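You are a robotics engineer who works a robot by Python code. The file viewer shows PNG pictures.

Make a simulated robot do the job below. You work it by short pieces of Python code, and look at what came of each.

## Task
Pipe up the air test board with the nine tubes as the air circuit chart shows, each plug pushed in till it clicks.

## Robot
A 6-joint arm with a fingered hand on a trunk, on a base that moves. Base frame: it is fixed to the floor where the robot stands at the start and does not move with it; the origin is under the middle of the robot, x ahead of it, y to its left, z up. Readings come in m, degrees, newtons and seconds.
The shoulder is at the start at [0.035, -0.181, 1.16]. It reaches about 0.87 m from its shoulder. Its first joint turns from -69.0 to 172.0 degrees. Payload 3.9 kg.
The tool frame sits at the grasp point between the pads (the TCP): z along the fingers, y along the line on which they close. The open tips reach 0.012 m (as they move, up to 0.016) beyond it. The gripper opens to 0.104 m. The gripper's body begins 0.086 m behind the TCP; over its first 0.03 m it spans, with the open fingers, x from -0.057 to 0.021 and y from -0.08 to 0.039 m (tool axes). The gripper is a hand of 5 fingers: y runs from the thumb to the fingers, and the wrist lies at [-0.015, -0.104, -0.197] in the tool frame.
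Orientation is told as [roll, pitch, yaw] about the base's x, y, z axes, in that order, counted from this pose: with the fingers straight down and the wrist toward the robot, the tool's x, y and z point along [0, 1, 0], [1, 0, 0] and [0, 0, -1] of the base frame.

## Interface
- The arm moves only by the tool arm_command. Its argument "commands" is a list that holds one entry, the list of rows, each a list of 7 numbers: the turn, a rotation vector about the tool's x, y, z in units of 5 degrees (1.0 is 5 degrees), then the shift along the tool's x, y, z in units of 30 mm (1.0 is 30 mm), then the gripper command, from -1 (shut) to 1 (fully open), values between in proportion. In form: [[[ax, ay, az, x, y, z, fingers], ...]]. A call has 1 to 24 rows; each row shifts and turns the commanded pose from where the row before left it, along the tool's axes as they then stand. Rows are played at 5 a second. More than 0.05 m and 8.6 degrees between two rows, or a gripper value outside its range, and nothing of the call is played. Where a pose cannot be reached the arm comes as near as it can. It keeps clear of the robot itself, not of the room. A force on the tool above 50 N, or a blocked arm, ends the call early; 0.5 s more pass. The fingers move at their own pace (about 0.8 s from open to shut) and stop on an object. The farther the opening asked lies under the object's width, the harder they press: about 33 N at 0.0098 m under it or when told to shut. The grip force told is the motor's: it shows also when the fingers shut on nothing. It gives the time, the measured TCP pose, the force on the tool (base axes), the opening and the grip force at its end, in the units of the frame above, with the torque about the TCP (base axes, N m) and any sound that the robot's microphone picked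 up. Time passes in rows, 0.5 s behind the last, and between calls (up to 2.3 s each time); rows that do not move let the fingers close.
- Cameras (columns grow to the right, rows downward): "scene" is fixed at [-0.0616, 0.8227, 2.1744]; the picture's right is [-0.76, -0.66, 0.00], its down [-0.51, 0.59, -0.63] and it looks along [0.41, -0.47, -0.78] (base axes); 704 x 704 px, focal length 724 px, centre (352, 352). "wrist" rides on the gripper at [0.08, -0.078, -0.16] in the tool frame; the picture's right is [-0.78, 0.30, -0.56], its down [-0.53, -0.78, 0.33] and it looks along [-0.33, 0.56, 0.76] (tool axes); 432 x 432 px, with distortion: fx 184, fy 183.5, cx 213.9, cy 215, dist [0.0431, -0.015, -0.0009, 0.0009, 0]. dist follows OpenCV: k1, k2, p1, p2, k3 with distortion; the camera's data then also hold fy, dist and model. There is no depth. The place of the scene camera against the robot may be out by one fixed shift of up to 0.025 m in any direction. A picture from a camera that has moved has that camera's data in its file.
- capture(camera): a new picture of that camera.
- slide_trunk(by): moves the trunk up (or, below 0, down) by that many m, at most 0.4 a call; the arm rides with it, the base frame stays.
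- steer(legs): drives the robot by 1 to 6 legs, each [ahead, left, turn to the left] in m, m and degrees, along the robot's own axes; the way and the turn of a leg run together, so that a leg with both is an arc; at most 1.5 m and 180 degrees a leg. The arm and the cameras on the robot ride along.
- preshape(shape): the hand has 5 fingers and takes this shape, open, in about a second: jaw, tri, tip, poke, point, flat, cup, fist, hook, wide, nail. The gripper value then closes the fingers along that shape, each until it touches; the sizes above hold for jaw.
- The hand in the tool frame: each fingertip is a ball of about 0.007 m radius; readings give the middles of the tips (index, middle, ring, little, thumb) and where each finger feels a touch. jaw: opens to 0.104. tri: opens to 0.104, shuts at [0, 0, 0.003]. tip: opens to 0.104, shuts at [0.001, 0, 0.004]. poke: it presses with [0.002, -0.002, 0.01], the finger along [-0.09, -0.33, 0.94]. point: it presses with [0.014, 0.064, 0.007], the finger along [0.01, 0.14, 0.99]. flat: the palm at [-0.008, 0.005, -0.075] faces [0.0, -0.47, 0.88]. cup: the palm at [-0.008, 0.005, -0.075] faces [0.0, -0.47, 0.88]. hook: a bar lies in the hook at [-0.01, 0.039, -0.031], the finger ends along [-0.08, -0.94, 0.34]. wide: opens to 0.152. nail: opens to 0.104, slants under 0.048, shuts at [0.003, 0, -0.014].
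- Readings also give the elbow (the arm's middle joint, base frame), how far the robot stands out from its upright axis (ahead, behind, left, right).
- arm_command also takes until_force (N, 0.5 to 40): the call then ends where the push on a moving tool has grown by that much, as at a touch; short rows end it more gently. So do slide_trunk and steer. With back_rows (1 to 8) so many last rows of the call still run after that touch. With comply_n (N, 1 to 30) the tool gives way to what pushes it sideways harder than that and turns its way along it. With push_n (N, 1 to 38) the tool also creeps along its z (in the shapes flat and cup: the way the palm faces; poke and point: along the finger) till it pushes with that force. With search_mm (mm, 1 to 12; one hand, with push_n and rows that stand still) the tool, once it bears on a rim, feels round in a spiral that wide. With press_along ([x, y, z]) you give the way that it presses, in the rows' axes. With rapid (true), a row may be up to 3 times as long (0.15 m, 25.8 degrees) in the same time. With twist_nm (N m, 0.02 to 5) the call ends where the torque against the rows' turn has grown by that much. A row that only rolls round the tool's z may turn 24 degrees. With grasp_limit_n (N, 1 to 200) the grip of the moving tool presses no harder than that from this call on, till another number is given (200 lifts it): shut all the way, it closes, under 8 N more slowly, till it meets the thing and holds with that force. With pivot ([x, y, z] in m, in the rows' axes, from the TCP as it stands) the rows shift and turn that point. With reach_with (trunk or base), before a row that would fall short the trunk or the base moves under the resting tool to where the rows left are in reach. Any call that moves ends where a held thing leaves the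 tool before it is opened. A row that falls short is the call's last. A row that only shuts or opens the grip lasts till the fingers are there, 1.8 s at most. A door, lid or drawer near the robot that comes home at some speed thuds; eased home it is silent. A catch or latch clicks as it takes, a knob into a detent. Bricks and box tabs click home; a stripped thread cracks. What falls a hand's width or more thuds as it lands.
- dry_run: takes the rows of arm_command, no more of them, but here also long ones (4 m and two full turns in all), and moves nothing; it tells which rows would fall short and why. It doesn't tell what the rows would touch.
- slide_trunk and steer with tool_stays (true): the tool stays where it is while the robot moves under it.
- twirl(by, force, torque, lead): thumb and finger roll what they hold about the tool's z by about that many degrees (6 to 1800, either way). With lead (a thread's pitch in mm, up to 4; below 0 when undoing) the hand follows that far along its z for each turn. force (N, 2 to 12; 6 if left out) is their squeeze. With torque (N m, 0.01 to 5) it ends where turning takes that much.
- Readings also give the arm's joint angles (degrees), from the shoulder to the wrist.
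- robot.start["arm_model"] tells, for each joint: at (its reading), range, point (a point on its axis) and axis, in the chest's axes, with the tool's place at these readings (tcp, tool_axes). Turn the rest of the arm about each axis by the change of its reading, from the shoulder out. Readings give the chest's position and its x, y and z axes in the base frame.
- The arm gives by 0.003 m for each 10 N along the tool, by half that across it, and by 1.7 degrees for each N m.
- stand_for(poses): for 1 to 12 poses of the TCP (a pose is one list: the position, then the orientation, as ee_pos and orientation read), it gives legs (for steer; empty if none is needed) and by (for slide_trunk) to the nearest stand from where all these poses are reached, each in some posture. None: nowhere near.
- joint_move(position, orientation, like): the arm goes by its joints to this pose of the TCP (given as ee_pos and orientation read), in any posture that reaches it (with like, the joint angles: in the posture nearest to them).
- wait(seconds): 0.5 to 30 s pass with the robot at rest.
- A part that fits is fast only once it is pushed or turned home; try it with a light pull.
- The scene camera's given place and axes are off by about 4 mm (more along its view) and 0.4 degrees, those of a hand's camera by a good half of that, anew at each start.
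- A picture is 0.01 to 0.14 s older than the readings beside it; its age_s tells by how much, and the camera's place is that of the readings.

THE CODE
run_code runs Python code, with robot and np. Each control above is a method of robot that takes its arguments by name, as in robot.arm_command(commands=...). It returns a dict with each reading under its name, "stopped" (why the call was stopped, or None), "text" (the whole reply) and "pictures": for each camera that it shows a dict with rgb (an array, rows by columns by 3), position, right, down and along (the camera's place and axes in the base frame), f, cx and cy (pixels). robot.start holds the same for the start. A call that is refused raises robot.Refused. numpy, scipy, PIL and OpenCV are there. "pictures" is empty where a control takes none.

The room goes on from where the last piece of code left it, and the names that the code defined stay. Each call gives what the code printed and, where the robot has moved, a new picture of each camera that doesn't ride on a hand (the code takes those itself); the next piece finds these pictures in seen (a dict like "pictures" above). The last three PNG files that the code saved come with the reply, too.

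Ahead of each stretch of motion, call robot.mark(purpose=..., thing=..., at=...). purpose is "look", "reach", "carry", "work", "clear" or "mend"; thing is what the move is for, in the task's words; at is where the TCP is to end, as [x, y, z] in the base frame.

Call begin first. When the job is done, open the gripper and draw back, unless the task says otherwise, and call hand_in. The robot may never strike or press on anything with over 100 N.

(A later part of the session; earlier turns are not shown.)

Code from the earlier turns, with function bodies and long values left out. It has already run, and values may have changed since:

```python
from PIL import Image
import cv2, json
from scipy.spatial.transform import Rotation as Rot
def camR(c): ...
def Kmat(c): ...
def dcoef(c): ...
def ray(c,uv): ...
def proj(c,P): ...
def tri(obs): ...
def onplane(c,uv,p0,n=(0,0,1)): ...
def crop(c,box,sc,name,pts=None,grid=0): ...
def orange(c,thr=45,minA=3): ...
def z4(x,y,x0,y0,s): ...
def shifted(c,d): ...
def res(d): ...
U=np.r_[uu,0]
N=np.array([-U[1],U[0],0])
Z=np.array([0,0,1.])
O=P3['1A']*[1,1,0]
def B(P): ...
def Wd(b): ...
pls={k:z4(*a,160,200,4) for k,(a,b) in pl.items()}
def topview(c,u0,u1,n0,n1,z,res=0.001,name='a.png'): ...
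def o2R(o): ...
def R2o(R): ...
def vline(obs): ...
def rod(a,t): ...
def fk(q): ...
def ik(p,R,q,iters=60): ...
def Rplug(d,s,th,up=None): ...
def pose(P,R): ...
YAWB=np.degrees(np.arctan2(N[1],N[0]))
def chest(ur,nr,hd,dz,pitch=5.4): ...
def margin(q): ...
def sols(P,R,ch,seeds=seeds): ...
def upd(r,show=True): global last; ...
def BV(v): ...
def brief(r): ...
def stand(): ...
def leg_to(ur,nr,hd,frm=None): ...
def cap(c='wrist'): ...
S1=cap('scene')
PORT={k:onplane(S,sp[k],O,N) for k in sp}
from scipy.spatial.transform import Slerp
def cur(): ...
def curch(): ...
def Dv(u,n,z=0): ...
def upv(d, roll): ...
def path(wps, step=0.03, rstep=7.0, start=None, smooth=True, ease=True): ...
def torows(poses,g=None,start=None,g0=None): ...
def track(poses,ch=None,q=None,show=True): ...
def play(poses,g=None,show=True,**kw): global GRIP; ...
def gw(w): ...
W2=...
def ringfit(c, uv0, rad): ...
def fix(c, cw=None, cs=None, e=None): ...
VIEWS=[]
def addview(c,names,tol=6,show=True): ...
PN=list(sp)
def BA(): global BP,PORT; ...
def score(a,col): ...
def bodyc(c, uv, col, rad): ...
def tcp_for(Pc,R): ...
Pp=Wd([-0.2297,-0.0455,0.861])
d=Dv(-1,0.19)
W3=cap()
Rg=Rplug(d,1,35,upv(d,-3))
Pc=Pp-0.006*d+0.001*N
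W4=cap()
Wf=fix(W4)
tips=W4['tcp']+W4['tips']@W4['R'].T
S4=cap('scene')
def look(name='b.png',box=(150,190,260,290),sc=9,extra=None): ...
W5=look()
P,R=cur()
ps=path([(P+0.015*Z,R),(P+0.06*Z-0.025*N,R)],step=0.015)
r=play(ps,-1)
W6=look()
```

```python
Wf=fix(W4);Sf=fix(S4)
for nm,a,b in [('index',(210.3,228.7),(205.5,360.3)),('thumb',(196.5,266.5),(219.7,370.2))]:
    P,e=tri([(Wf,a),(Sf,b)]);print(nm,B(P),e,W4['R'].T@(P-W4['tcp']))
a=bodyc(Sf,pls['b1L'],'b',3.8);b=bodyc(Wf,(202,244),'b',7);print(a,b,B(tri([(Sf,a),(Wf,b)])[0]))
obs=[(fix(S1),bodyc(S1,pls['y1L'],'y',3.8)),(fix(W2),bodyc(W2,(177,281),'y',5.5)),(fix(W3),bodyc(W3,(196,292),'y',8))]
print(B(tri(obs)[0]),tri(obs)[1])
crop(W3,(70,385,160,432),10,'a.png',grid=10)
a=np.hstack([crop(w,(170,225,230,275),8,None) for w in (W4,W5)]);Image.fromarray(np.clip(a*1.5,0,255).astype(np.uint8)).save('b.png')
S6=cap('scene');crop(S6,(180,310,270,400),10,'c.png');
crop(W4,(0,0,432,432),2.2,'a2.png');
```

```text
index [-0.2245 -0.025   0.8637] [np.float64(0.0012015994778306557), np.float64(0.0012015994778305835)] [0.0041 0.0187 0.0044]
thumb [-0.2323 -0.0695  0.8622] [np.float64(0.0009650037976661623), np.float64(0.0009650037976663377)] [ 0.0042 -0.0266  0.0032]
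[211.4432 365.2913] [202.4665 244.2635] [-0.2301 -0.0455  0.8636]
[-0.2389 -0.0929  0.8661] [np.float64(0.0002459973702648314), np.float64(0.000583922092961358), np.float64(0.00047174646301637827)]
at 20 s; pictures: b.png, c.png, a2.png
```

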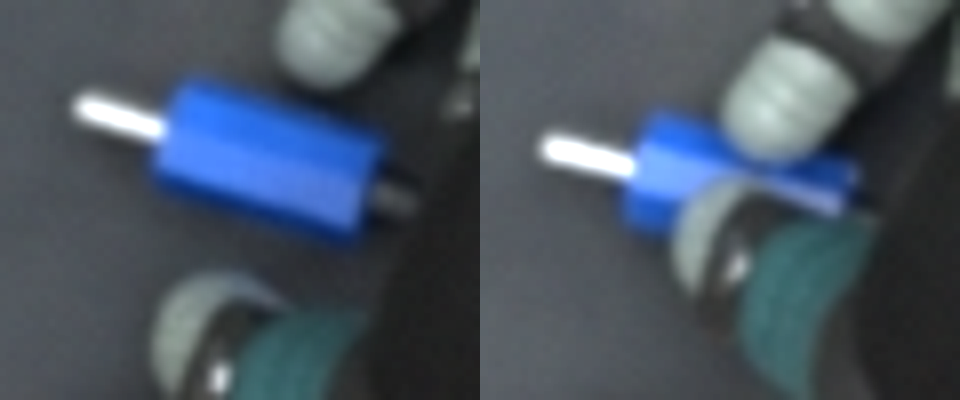

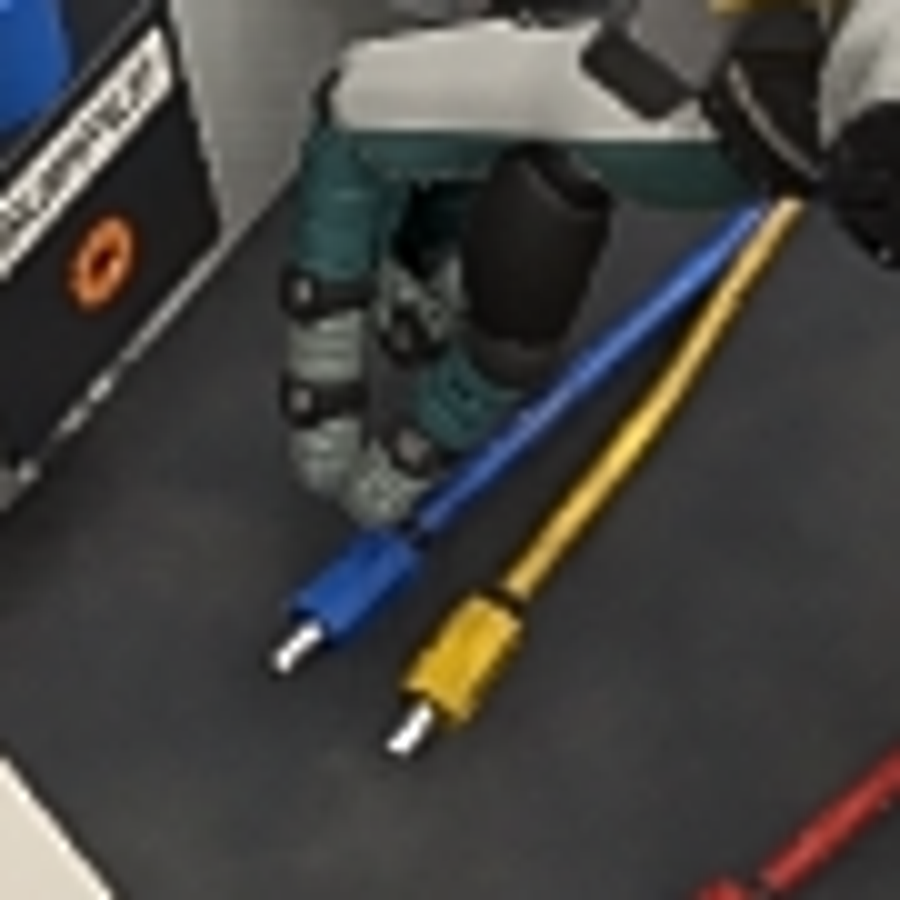

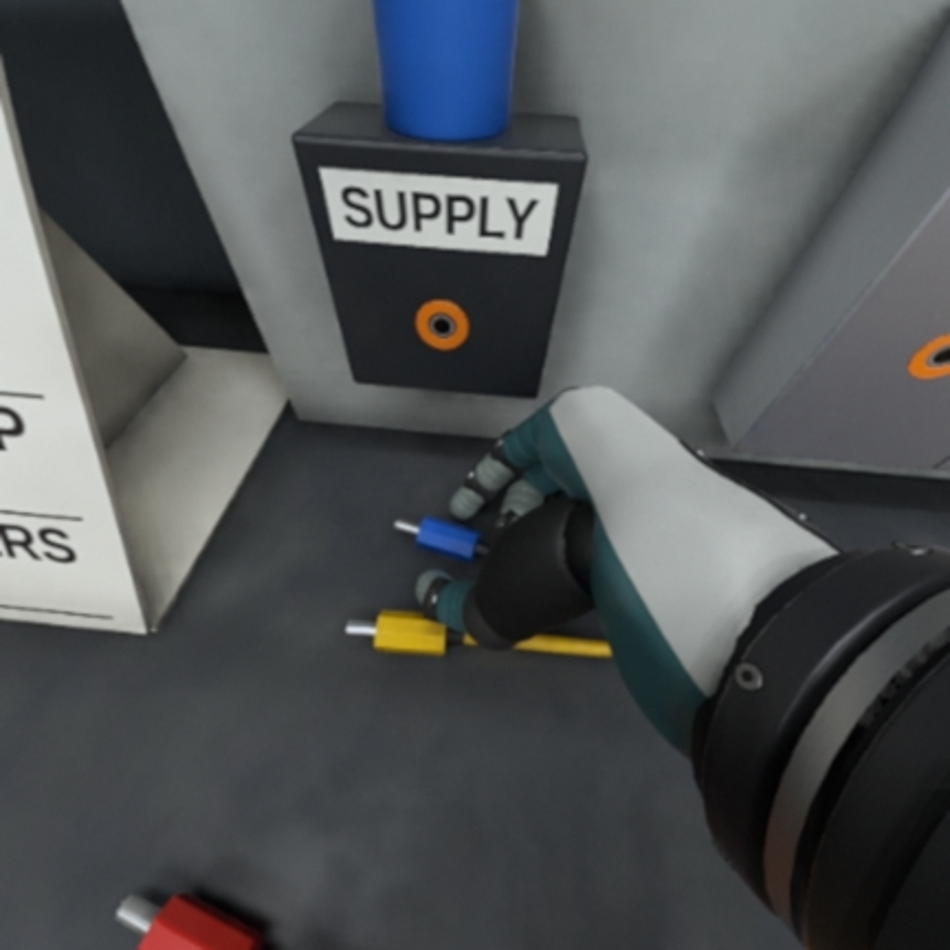

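```python
PIN=np.array([0.0041,-0.0035,0.0038])
ZP=0.8636
Sf=fix(S6);Wf=fix(W6)
a=bodyc(Sf,(215,368),'b',3.8);Pp=onplane(Sf,a,ZP);print(B(Pp))
print('stem',B(onplane(Wf,(181,253.8),ZP)),B(onplane(Wf,(191,255.8),ZP)),'yellow',B(onplane(Wf,bodyc(Wf,(192,286),'y',7),ZP)))
ta=topview(Sf,-0.28,-0.16,-0.12,-0.02,ZP,0.0002,None);tb=topview(Wf,-0.28,-0.16,-0.12,-0.02,ZP,0.0002,None)
Image.fromarray(np.hstack([ta,tb])).save('a.png')
```

```text
[-0.2321 -0.059   0.8636]
stem [-0.2603 -0.0539  0.8636] [-0.2477 -0.0551  0.8636] yellow [-0.24   -0.09    0.8636]
at 20 s; pictures: a.png
```

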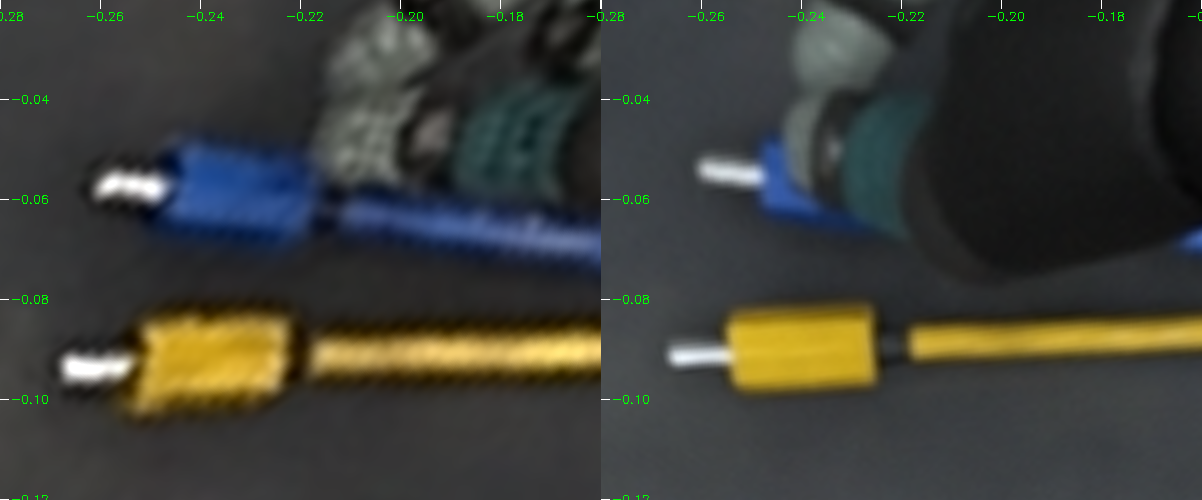

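```python
def tcp_for(Pc,R): return Pc-R@PIN
Pp=Wd([-0.233,-0.0563,ZP]);d=Dv(-1,0.12);Rg=Rplug(d,1,35)
Pc=Pp-0.002*d
robot.mark(purpose='mend',thing='left plug of the rear blue tube',at=tcp_for(Pc,Rg).tolist())
ps=path([(tcp_for(Pc+0.02*Z,Rg),Rg),(tcp_for(Pc-0.006*Z,Rg),Rg)],step=0.006,ease=False,smooth=False)
r=play(ps,gw(0.024),until_force=2.5);print(r['fingertips'])
W7=look(extra=[Pp,Pp+0.027*d])
```

```text
t 22.6 B [-0.2238 -0.0537  0.862 ] o [35.1, -0.2, 5.9] F(u,n,z) [-0.1 -0.1  0.4] w 0.0227 ff 0.0 q [ 26  17  79  34 -58  25] | stop: stopped in row 8: the force on the tool changed by as much as was asked; the commanded pose now lies on the row's line, as far along as the tool got {'touch': [None, None, None, None, [-0.0051, -0.0217, 0.012]], "joints allow a turn about the tool's z of": [100.0, -60.0], 'stopped in row 8': "the force on the tool changed by as much as was asked; the commanded pose now lies on the row's line, as far along as the tool got"}
[[0.0019, 0.0185, 0.004], [-0.0088, -0.0031, -0.0474], [-0.0248, -0.0071, -0.0548], [-0.0373, -0.0076, -0.0613], [0.0001, -0.0199, 0.0034]]
at 23 s; pictures: scene, b.png
```

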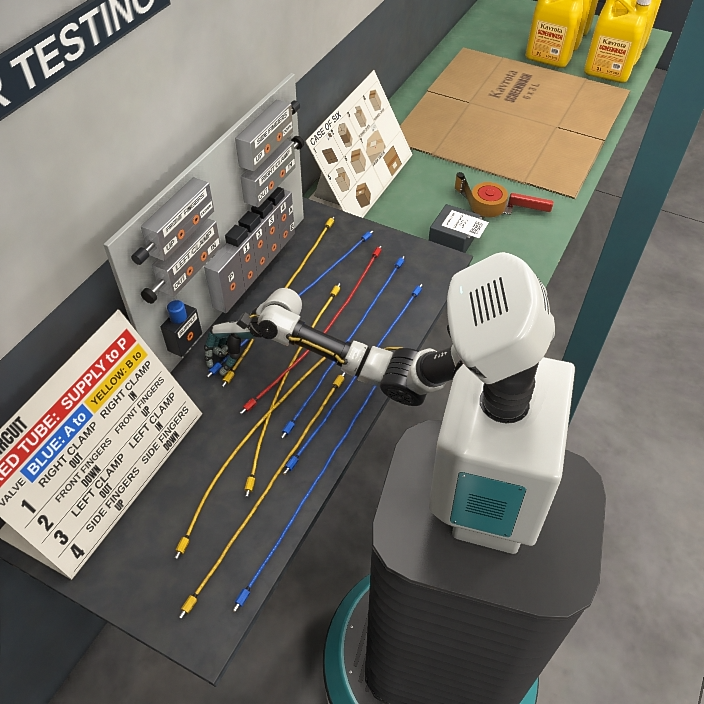

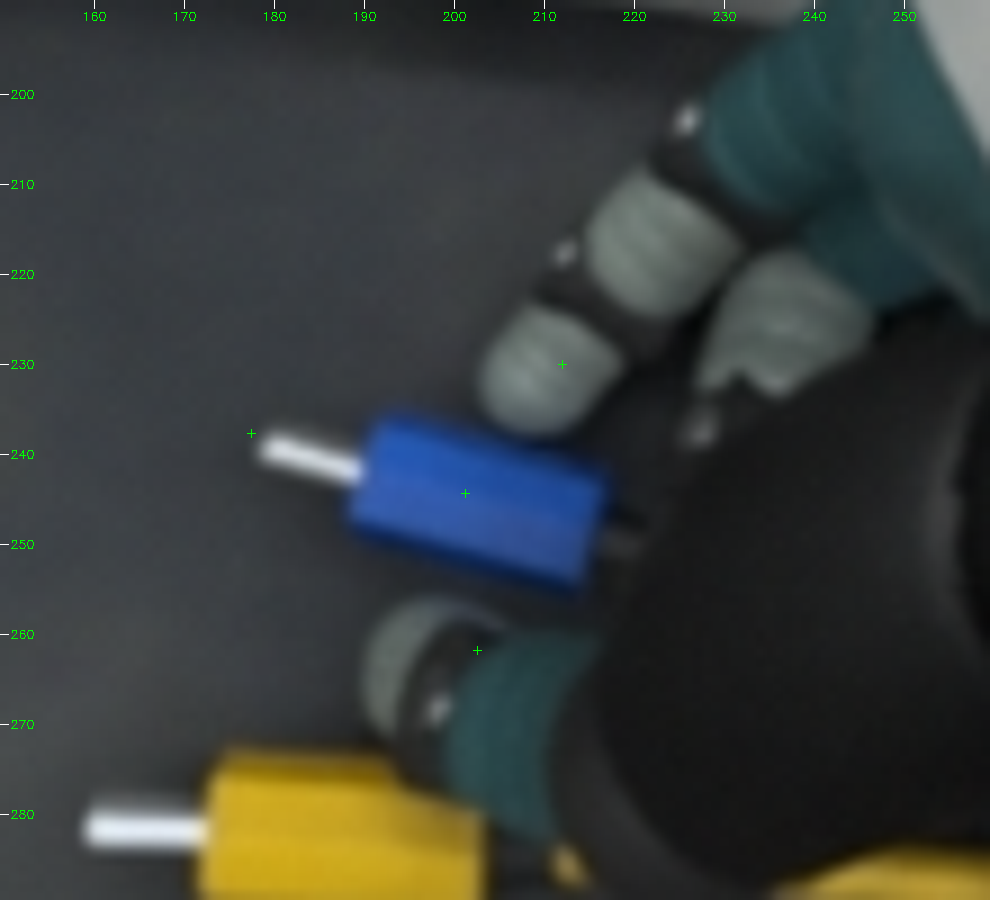

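```python
P,R=cur()
R2=Rplug(d,1,35,upv(d,4));P2=P-0.002*Z+0.001*N
r=play([(P2,R2)]*3,[gw(0.024),-1,-1],grasp_limit_n=6);print(r['fingertips'])
W8=look()
```

```text
t 24.3 B [-0.2254 -0.0532  0.8631] o [34.9, 4.1, 6.3] F(u,n,z) [0.1 0.8 2.8] w 0.0124 ff 5.6 q [ 30  17  75  35 -63  25] | stop: None {'mean force': [0.73, 0.71, 3.12], 'touch': [[-0.0005, 0.009, 0.0077], None, None, None, [0.0007, -0.0077, 0.0031]], "joints allow a turn about the tool's z of": [90.0, -50.0]}
[[0.0002, 0.0115, 0.0043], [-0.0082, -0.0025, -0.0528], [-0.0256, -0.0068, -0.0613], [-0.0353, -0.008, -0.0663], [-0.0002, -0.013, 0.0022]]
at 24 s; pictures: scene, b.png
```

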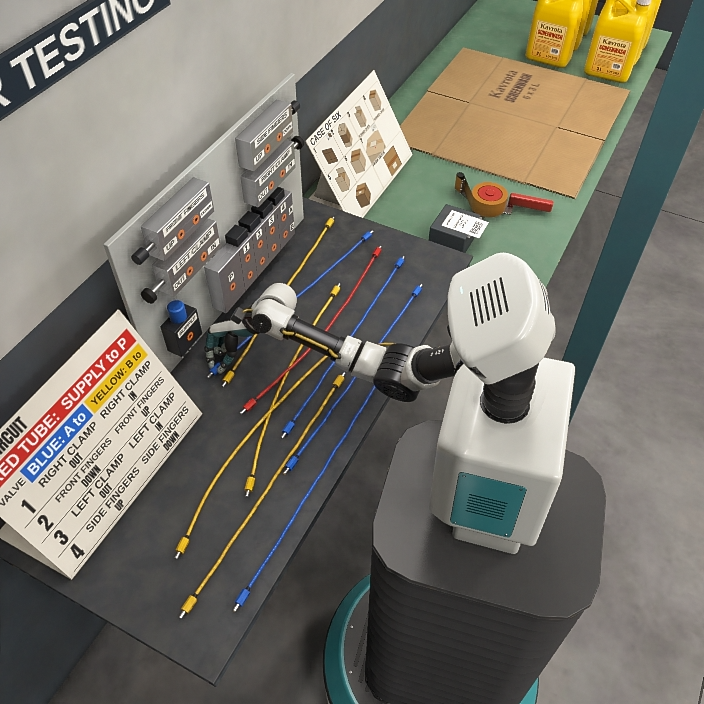

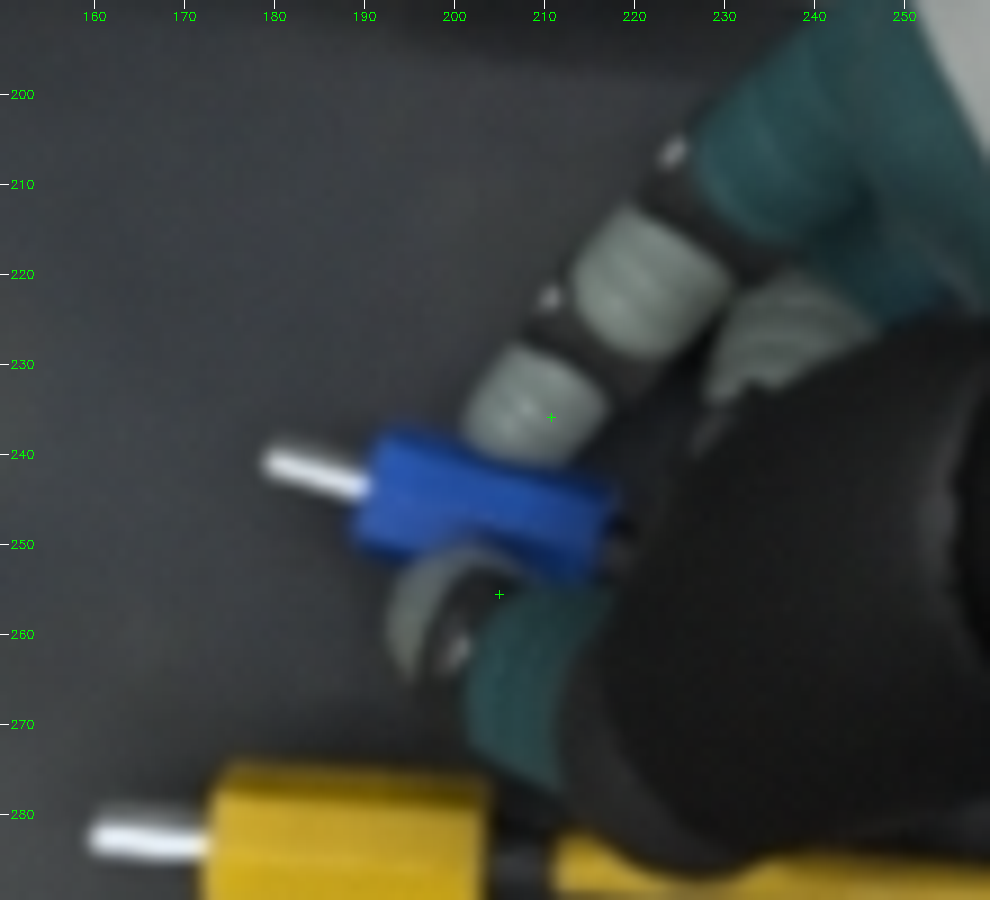

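```python
P,R=cur()
robot.mark(purpose='carry',thing='blue tube plug to LEFT CLAMP OUT',at=(PORT['LC_OUT']-0.05*N).tolist())
r=play([(P+h*Z,R) for h in (0.005,0.012,0.02,0.03)],-1);print(r['fingertips'])
W9=look()
```

```text
t 25.6 B [-0.2242 -0.053   0.8909] o [34.7, 4.2, 6.3] F(u,n,z) [-0.3  0.5  0. ] w 0.0126 ff 3.7 q [ 30  18  80  34 -67  28] | stop: None {'touch': [[0.0005, 0.0065, 0.0041], None, None, None, [-0.0004, -0.0081, 0.0029]], "joints allow a turn about the tool's z of": [90.0, -60.0]}
[[0.0002, 0.0115, 0.0043], [-0.0084, -0.0039, -0.0545], [-0.0249, -0.0061, -0.0616], [-0.0357, -0.006, -0.0671], [0.0005, -0.0146, 0.0031]]
at 26 s; pictures: scene, b.png
```

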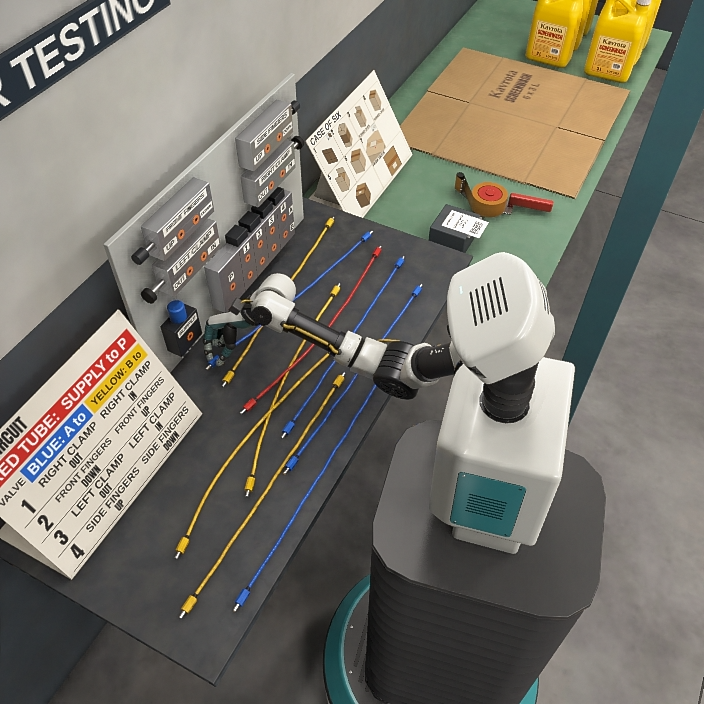

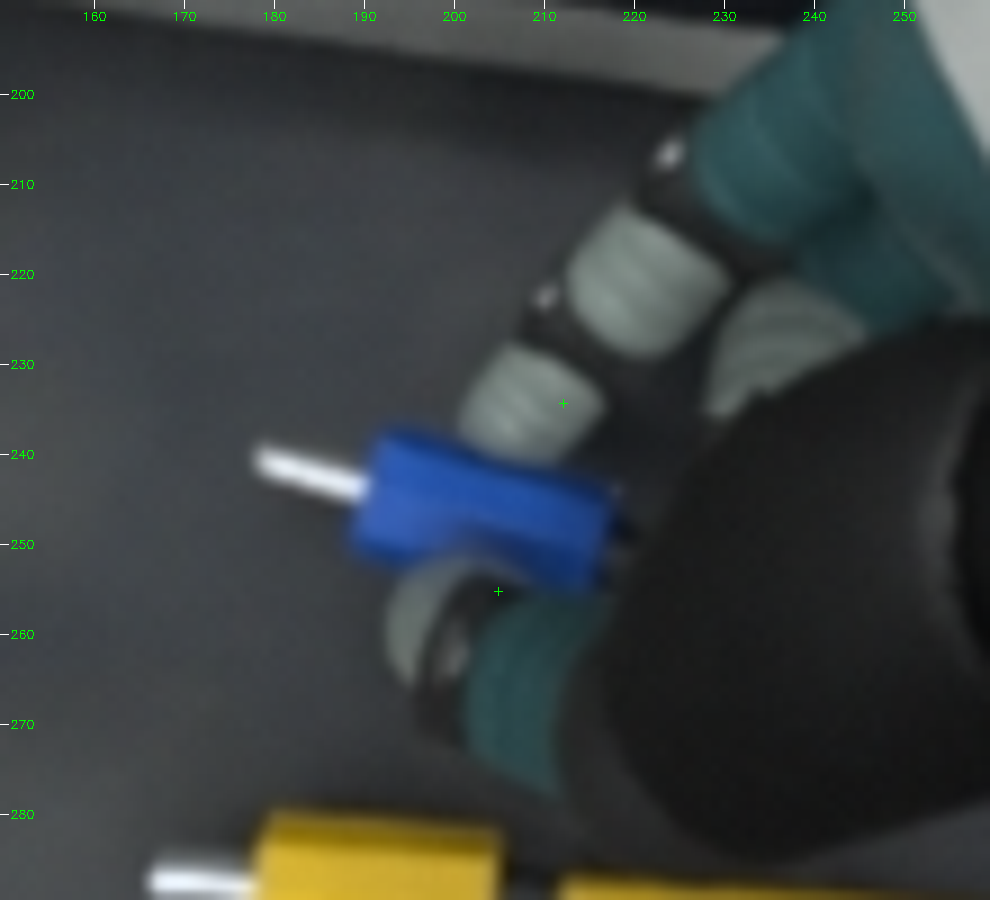

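```python
P,R=cur()
r=play([(P+h*Z-h*1.5*N,R) for h in (0.002,0.006,0.012,0.02)],-1,grasp_limit_n=18);print(r['fingertips'])
W10=look()
```

```text
t 27.1 B [-0.2238 -0.0836  0.9106] o [34.8, 4.1, 6.3] F(u,n,z) [ 0.6 -0.1 -0.2] w 0.0118 ff 8.3 q [ 25  19  91  35 -71  33] | stop: None {'touch': [[0.0011, 0.0077, 0.0046], None, None, None, [-0.0004, -0.0073, 0.0028]], "joints allow a turn about the tool's z of": [110.0, -80.0]}
[[0.0002, 0.0115, 0.0043], [-0.0098, -0.0025, -0.0596], [-0.0253, -0.0041, -0.0647], [-0.0364, -0.0053, -0.0704], [0.0003, -0.0129, 0.0026]]
at 27 s; pictures: scene, b.png
```

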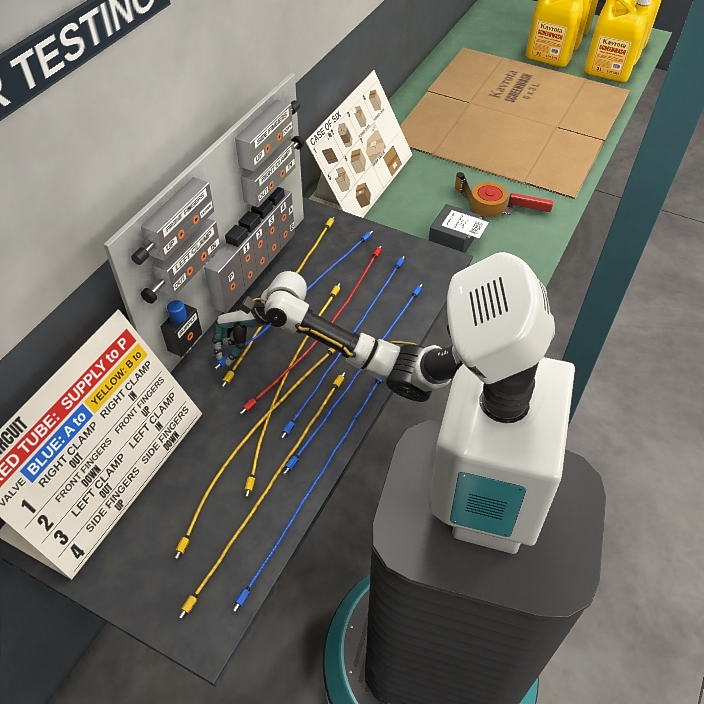

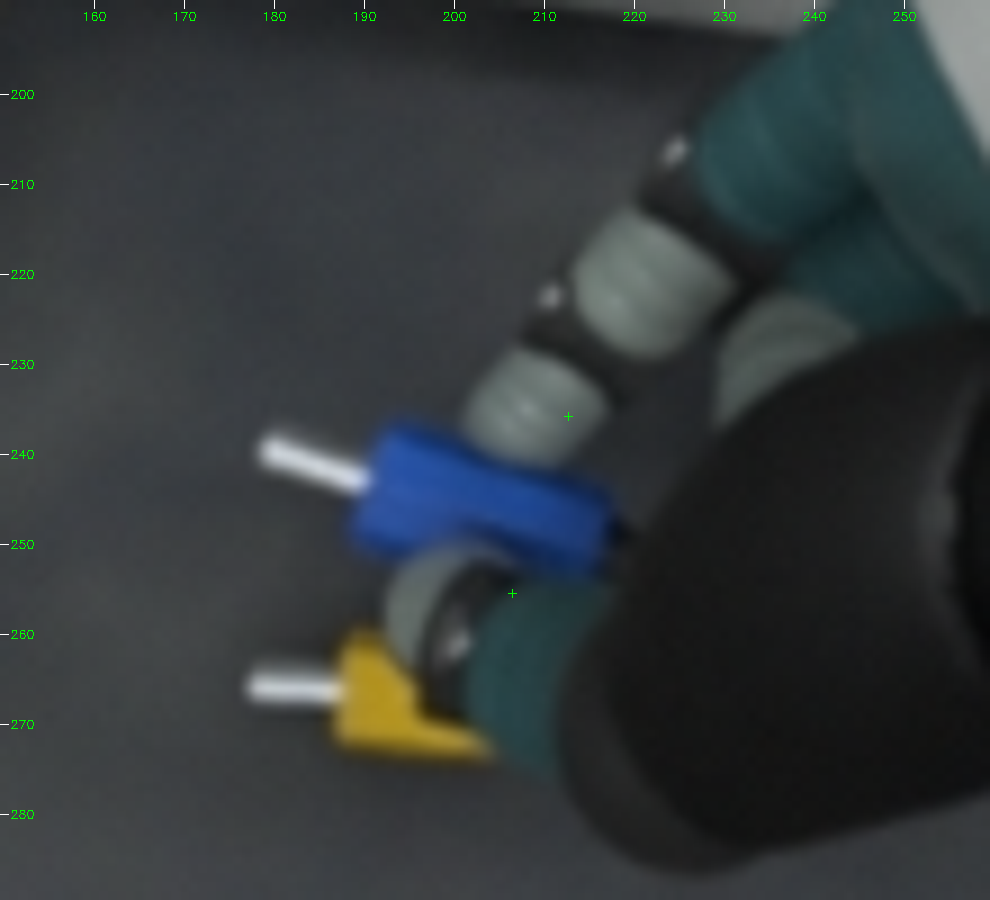

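```python
def rebase():
    # redefine board axes from the fitted ports
    global U,N,O,YAWB
    A=np.array(list(PORT.values()));c0=A.mean(0)
    uu=np.linalg.svd(A[:,:2]-c0[:2])[2][0];uu=uu*np.sign(-uu[1]);U=np.r_[uu,0];N=np.array([-U[1],U[0],0]);O=PORT['1A']*[1,1,0];YAWB=np.degrees(np.arctan2(N[1],N[0]))
rebase();print(YAWB,O)
Ri=Rplug(N,1,35)
Pt=tcp_for(PORT['LC_OUT']-0.07*N,Ri)
P,R=cur()
Rm=Slerp([0,1],Rot.from_matrix([R,Ri]))(0.4).as_matrix()
ps=path([((P+Pt)/2-0.02*N-0.02*Z,Rm),(Pt,Ri)],step=0.025,rstep=6)
track(ps)
r=play(ps,-1);print(r['fingertips'])
W11=look();crop(W11,(0,0,432,432),2.2,'a.png',grid=40)
S11=cap('scene');crop(S11,(160,240,260,330),9,'c.png');
```

```text
13.64871278063216 [0.9478 0.0339 0.    ]
rows 15 maxerr 0.0000 margin 13 maxdq 7 end q [  46   -7   88  -51 -102   92] elbow minz 0.97
t 30.4 B [-0.1976 -0.0839  1.0679] o [34.6, 0.9, -57.5] F(u,n,z) [ 0.  -0.4  0.9] w 0.0002 ff 7.2 q [ 36  -4 101 -36 -95  79] | stop: stopped in row 13: the held thing left the tool; the commanded pose is now the measured one {"joints allow a turn about the tool's z of": [30.0, -200.0], 'heard': 'thud', 'stopped in row 13': 'the held thing left the tool; the commanded pose is now the measured one'}
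[[0.0013, 0.0072, 0.0054], [-0.0079, -0.0022, -0.0467], [-0.0248, -0.0072, -0.0546], [-0.0363, -0.0083, -0.0619], [0.0005, -0.0067, 0.0032]]
at 30 s; pictures: scene, b.png, a.png, c.png
```

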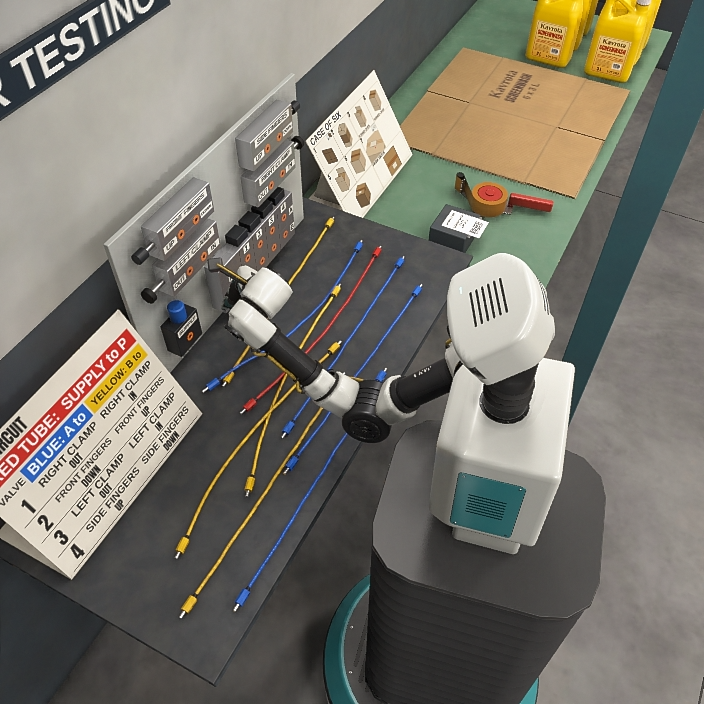

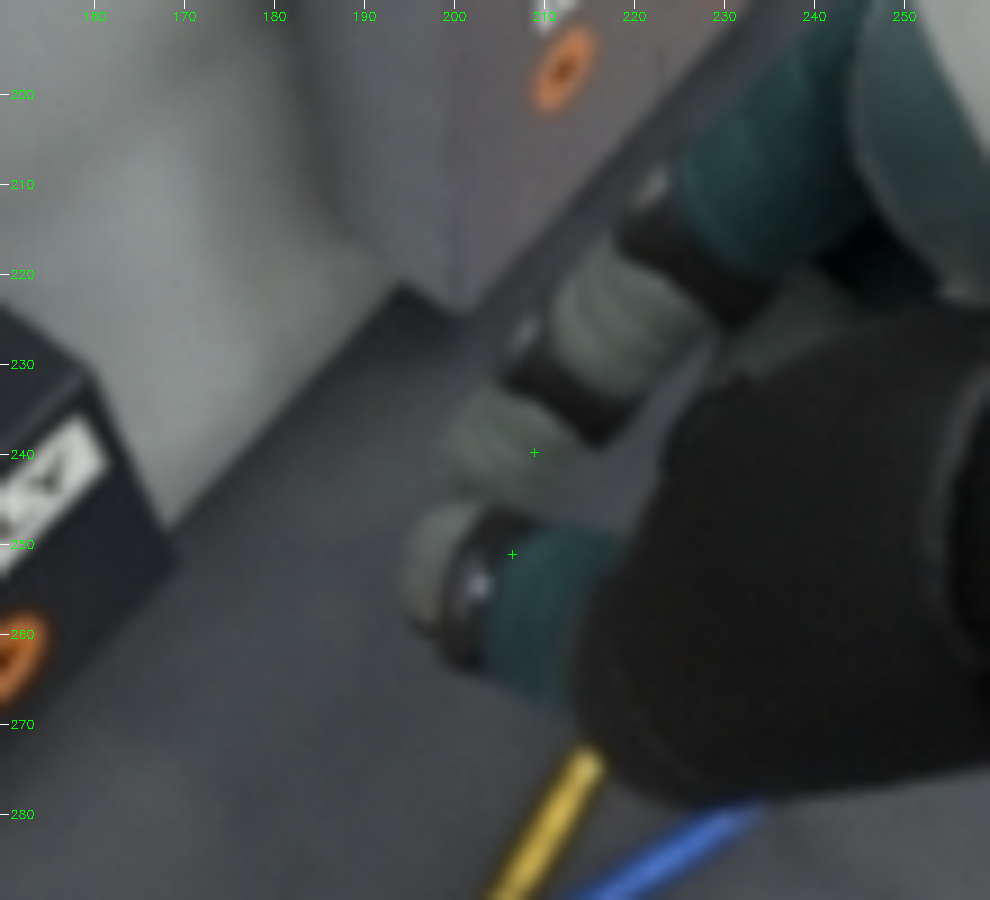

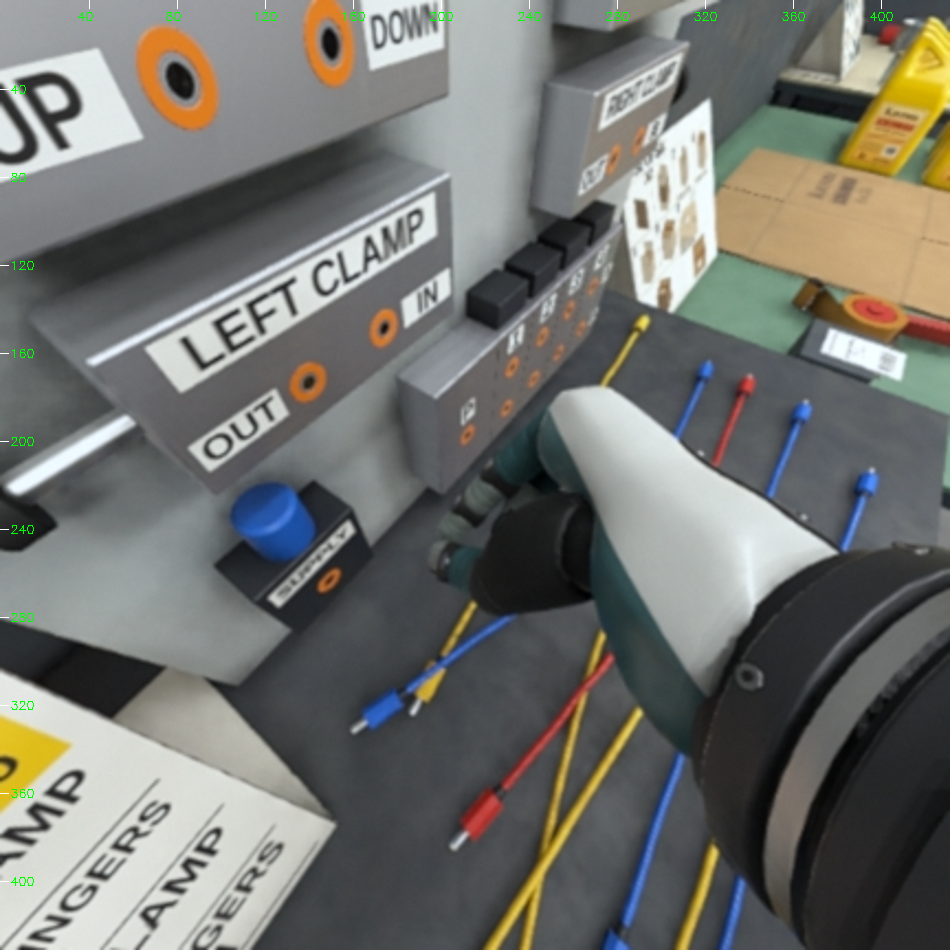

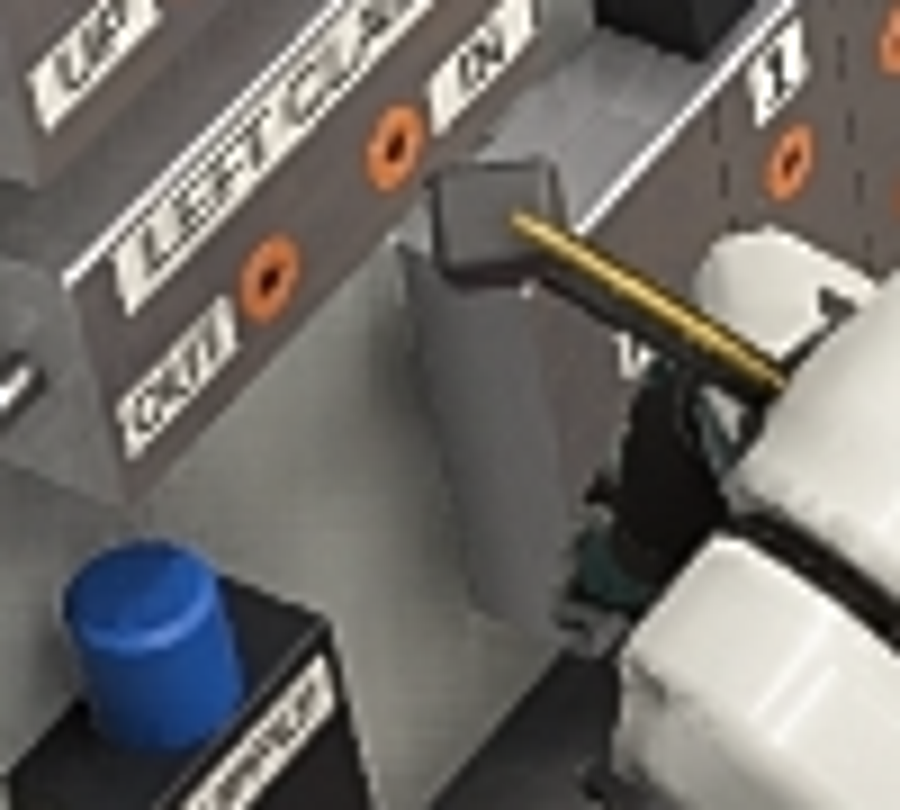

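```python
def ringfit(c,uv0,rad):
    a=c['rgb'].astype(float);H,Wd_=a.shape[:2];u,v=uv0
    R_=int(rad*1.7+5);x0,y0=max(int(round(u))-R_,0),max(int(round(v))-R_,0)
    if not(0<=u<Wd_ and 0<=v<H): return None
    p=a[y0:int(round(v))+R_+1,x0:int(round(u))+R_+1]
    w=p[...,0]-p[...,2];hue=(p[...,1]-p[...,2])/np.maximum(w,1)
    w=np.where((hue>0.15)&(hue<0.66),w,0);mx=w.max()
    if mx<35: return None
    w=np.clip((w-0.25*mx)/(0.45*mx),0,1)
    m=cv2.morphologyEx((w>0.3).astype(np.uint8),cv2.MORPH_CLOSE,np.ones((2,2),np.uint8),anchor=(0,0)) if False else (w>0.3).astype(np.uint8)
    n,l,st,ce=cv2.connectedComponentsWithStats(m)
    idx=[i for i in range(1,n) if st[i,4]>=4]
    if not idx: return None
    i=min(idx,key=lambda i:np.linalg.norm(ce[i]-[u-x0,v-y0]))
    if st[i,0]==0 or st[i,1]==0 or st[i,0]+st[i,2]==m.shape[1] or st[i,1]+st[i,3]==m.shape[0]: return None
    f=np.zeros_like(m);cv2.drawContours(f,[cv2.convexHull(np.argwhere(l==i)[:,::-1].astype(np.int32))],-1,1,-1)
    w=np.maximum(w*cv2.dilate(f,np.ones((3,3),np.uint8)),cv2.erode(f,np.ones((3,3),np.uint8)))
    yy,xx=np.mgrid[y0:y0+p.shape[0],x0:x0+p.shape[1]]
    return np.array([(w*xx).sum()/w.sum(),(w*yy).sum()/w.sum()]),w.sum()
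def ringpred(cf,P):
    t=np.linspace(0,2*np.pi,25)[:-1];uv=proj(cf,P+0.009*(np.cos(t)[:,None]*U+np.sin(t)[:,None]*Z))
    M=cv2.moments(uv.astype(np.float32));return np.array([M['m10'],M['m01']])/M['m00'],M['m00'],np.abs(uv-uv.mean(0)).max()
def addview(c,names,tol=6,show=True):
    cf=fix(c);ob={}
    for k in names:
        if (PORT[k]-cf['position'])@cf['along']<0.02: continue
        uv=proj(cf,PORT[k])[0];ce,ar,rad=ringpred(cf,PORT[k])
        f=ringfit(c,ce,rad+tol/2)
        if f is not None and np.linalg.norm(f[0]-ce)<tol: ob[k]=f[0]-(ce-uv)
        if show: print(k,None if f is None else (np.round(f[0]-ce,2).tolist(),round(f[1]/ar,2)),end='; ')
    VIEWS.append((c,ob));print()
old=VIEWS[3:];del VIEWS[3:]
for c,ob in old: addview(c,list(ob))
addview(W4,['SUP']);addview(W6,['SUP','P']);addview(W10,['SUP','P','1A','LC_OUT','LC_IN'])
addview(W11,['FF_UP','LC_OUT','LC_IN','SUP','P','1A','1B','2A','2B','RC_OUT','RC_IN'],tol=12)
BA();rebase();print(YAWB,O)
for k in PN: print(k,B(PORT[k]),end=' ')
```

```text
LC_OUT ([-0.54, 1.03], np.float64(1.06)); LC_IN ([-0.88, 0.95], np.float64(1.06)); SUP ([-0.08, 0.15], np.float64(1.33)); 1A ([-0.94, -0.12], np.float64(1.16)); 2A ([-1.11, -0.08], np.float64(1.14)); 
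SUP ([0.31, 0.09], np.float64(1.18)); P ([0.96, 0.33], np.float64(1.12)); 
SUP ([1.87, -0.99], np.float64(1.14)); 
SUP ([-0.2, -1.14], np.float64(1.19)); P ([-1.38, -0.94], np.float64(1.12)); 
SUP ([0.42, -0.35], np.float64(1.22)); P ([-0.25, -0.44], np.float64(1.11)); 1A None; LC_OUT None; LC_IN None; 
FF_UP ([-9.06, -6.23], np.float64(1.1)); LC_OUT ([-5.25, -4.22], np.float64(1.21)); LC_IN ([-4.81, -3.77], np.float64(1.21)); SUP ([-3.22, -3.04], np.float64(1.5)); P ([-2.78, -2.38], np.float64(1.77)); 1A ([-2.83, -2.19], np.float64(1.91)); 1B ([-2.46, -2.12], np.float64(1.84)); 2A ([-2.59, -2.26], np.float64(1.76)); 2B ([-2.41, -2.04], np.float64(1.84)); RC_OUT ([-2.9, -2.84], np.float64(1.76)); RC_IN ([-3.29, -2.26], np.float64(1.77)); 
w [-0.0061 -0.0016  0.0003 -0.0002 -0.006   0.0024] sd [0.0012 0.0006 0.0015 0.0012 0.0013 0.002 ]
s [ 0.0065 -0.0119 -0.0093 -0.0088 -0.0023  0.0061]
plane [0.0047 0.0009] [0.0008 0.0026 0.001  0.0018] rms px [0.06, 0.05, 0.08, 0.04, 0.09, 0.08, 0.07, 0.06, 0.1]
13.700834065928237 [0.9538 0.0291 0.    ]
SF_DOWN [ 0.1748 -0.      1.2096] SF_UP [ 0.1252 -0.      1.2096] RC_IN [ 0.1748 -0.      1.1098] RC_OUT [ 0.1252 -0.      1.1099] 4A [0.165  0.     0.9838] FF_DOWN [-0.1454 -0.      1.2096] 3A [ 0.1099 -0.      0.9838] FF_UP [-0.1954  0.      1.2096] 4B [ 0.165  -0.      0.9286] 2A [0.0552 0.     0.9838] 3B [ 0.1099 -0.      0.9286] LC_IN [-0.1454 -0.      1.1098] 1A [0.     0.     0.9838] 2B [ 0.0552 -0.      0.9286] LC_OUT [-0.1954  0.      1.1098] 1B [ 0.     -0.      0.9286] P [-0.0698 -0.      0.9519] SUP [-0.2405 -0.      0.9493]
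at 30 s; pictures: none, as the robot has not moved
```

```python
PIN=np.array([0.0003,-0.0005,0.0035])
obs=[(fix(S1),bodyc(S1,pls['y1L'],'y',3.8)),(fix(W2),bodyc(W2,(177,281),'y',5.5)),(fix(W3),bodyc(W3,(196,292),'y',8))]
print(B(tri(obs)[0]),tri(obs)[1])
obs=[(fix(S1),bodyc(S1,pls['b1L'],'b',3.8)),(fix(W2),bodyc(W2,(188,257),'b',5.5)),(fix(W4),bodyc(W4,(202,244),'b',7))]
print(B(tri(obs)[0]),tri(obs)[1])
obs=[(fix(S11),bodyc(S11,(213,382),'b',3.8)),(fix(W11),bodyc(W11,(174,322),'b',5))]
print(B(tri(obs)[0]),tri(obs)[1])
ZP=0.857
ta=topview(fix(S11),-0.32,-0.18,-0.14,-0.02,ZP,0.00025,None);tb=topview(fix(W11),-0.32,-0.18,-0.14,-0.02,ZP,0.00025,None)
Image.fromarray(np.hstack([ta,tb])).save('a.png')
a=np.vstack([np.hstack([crop(w,(172,222,228,272),10,None) for w in ws]) for ws in ((W7,W8),(W9,W10))]);Image.fromarray(np.clip(a*1.5,0,255).astype(np.uint8)).save('b.png')
topview(fix(S11),-0.75,0.5,-0.5,0.1,ZP,0.001,'c.png');
```

```text
[-0.2437 -0.085   0.8622] [np.float64(0.0003179985469555984), np.float64(0.0003779201537695775), np.float64(0.0005362782735199525)]
[-0.2348 -0.0392  0.8617] [np.float64(0.0005951928377384485), np.float64(0.0008180880233785784), np.float64(0.00131009932263661)]
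[-0.2801 -0.0732  0.8661] [np.float64(0.0009943026704248143), np.float64(0.0009943026704248613)]
at 30 s; pictures: a.png, b.png, c.png
```

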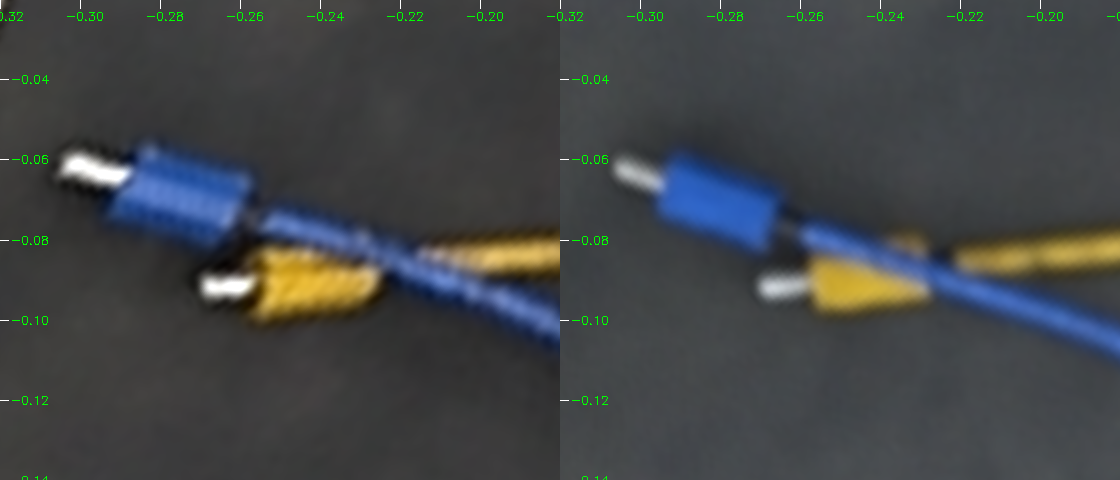

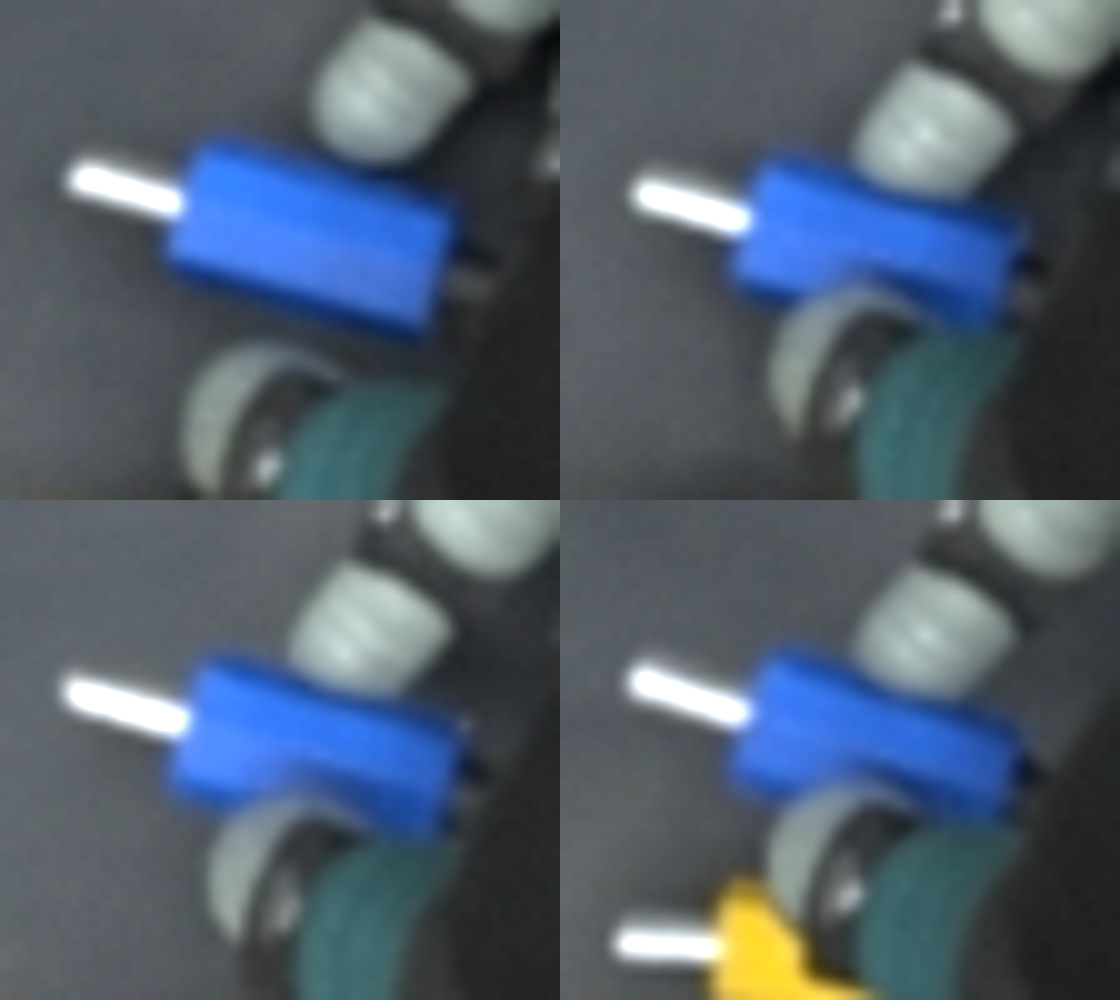

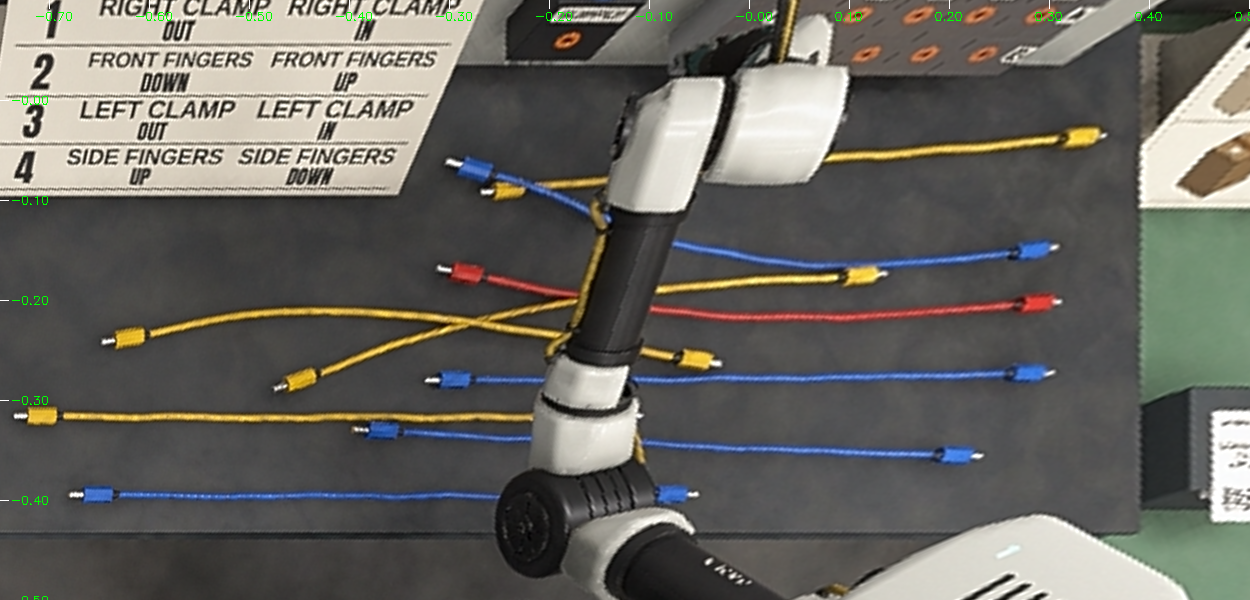

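```python
Pp=Wd([-0.2795,-0.0725,0.8645]);d=Dv(-0.945,0.33,-0.10);Rg=Rplug(d,1,35,upv(d,4))
robot.mark(purpose='mend',thing='fallen left plug of the rear blue tube',at=tcp_for(Pp,Rg).tolist())
P,R=cur()
ps=path([(tcp_for(Pp+0.07*Z-0.01*N,Rg),Rg),(tcp_for(Pp+0.025*Z,Rg),Rg)],step=0.03,rstep=7)
track(ps)
r=play(ps,gw(0.028));print(r['fingertips'])
W12=look(extra=[Pp,Pp+0.027*d]);S12=cap('scene');crop(S12,(170,330,260,410),10,'c.png',pts=proj(fix(S12),np.array([Pp,Pp+0.027*d])));
```

```text
rows 10 maxerr 0.0000 margin 20 maxdq 6 end q [ 25   5  89   9 -70  42] elbow minz 0.98
t 32.9 B [-0.2783 -0.0723  0.8912] o [29.2, 3.9, -5.8] F(u,n,z) [-0.3  0.3  0.6] w 0.0268 ff 0.1 q [ 26   5  89   8 -71  42] | stop: None {"joints allow a turn about the tool's z of": [100.0, -110.0]}
[[-0.0001, 0.0197, 0.0045], [-0.0093, -0.0023, -0.0478], [-0.0248, -0.0072, -0.0546], [-0.0363, -0.0083, -0.0619], [0.0, -0.022, 0.0034]]
at 33 s; pictures: scene, b.png, c.png
```

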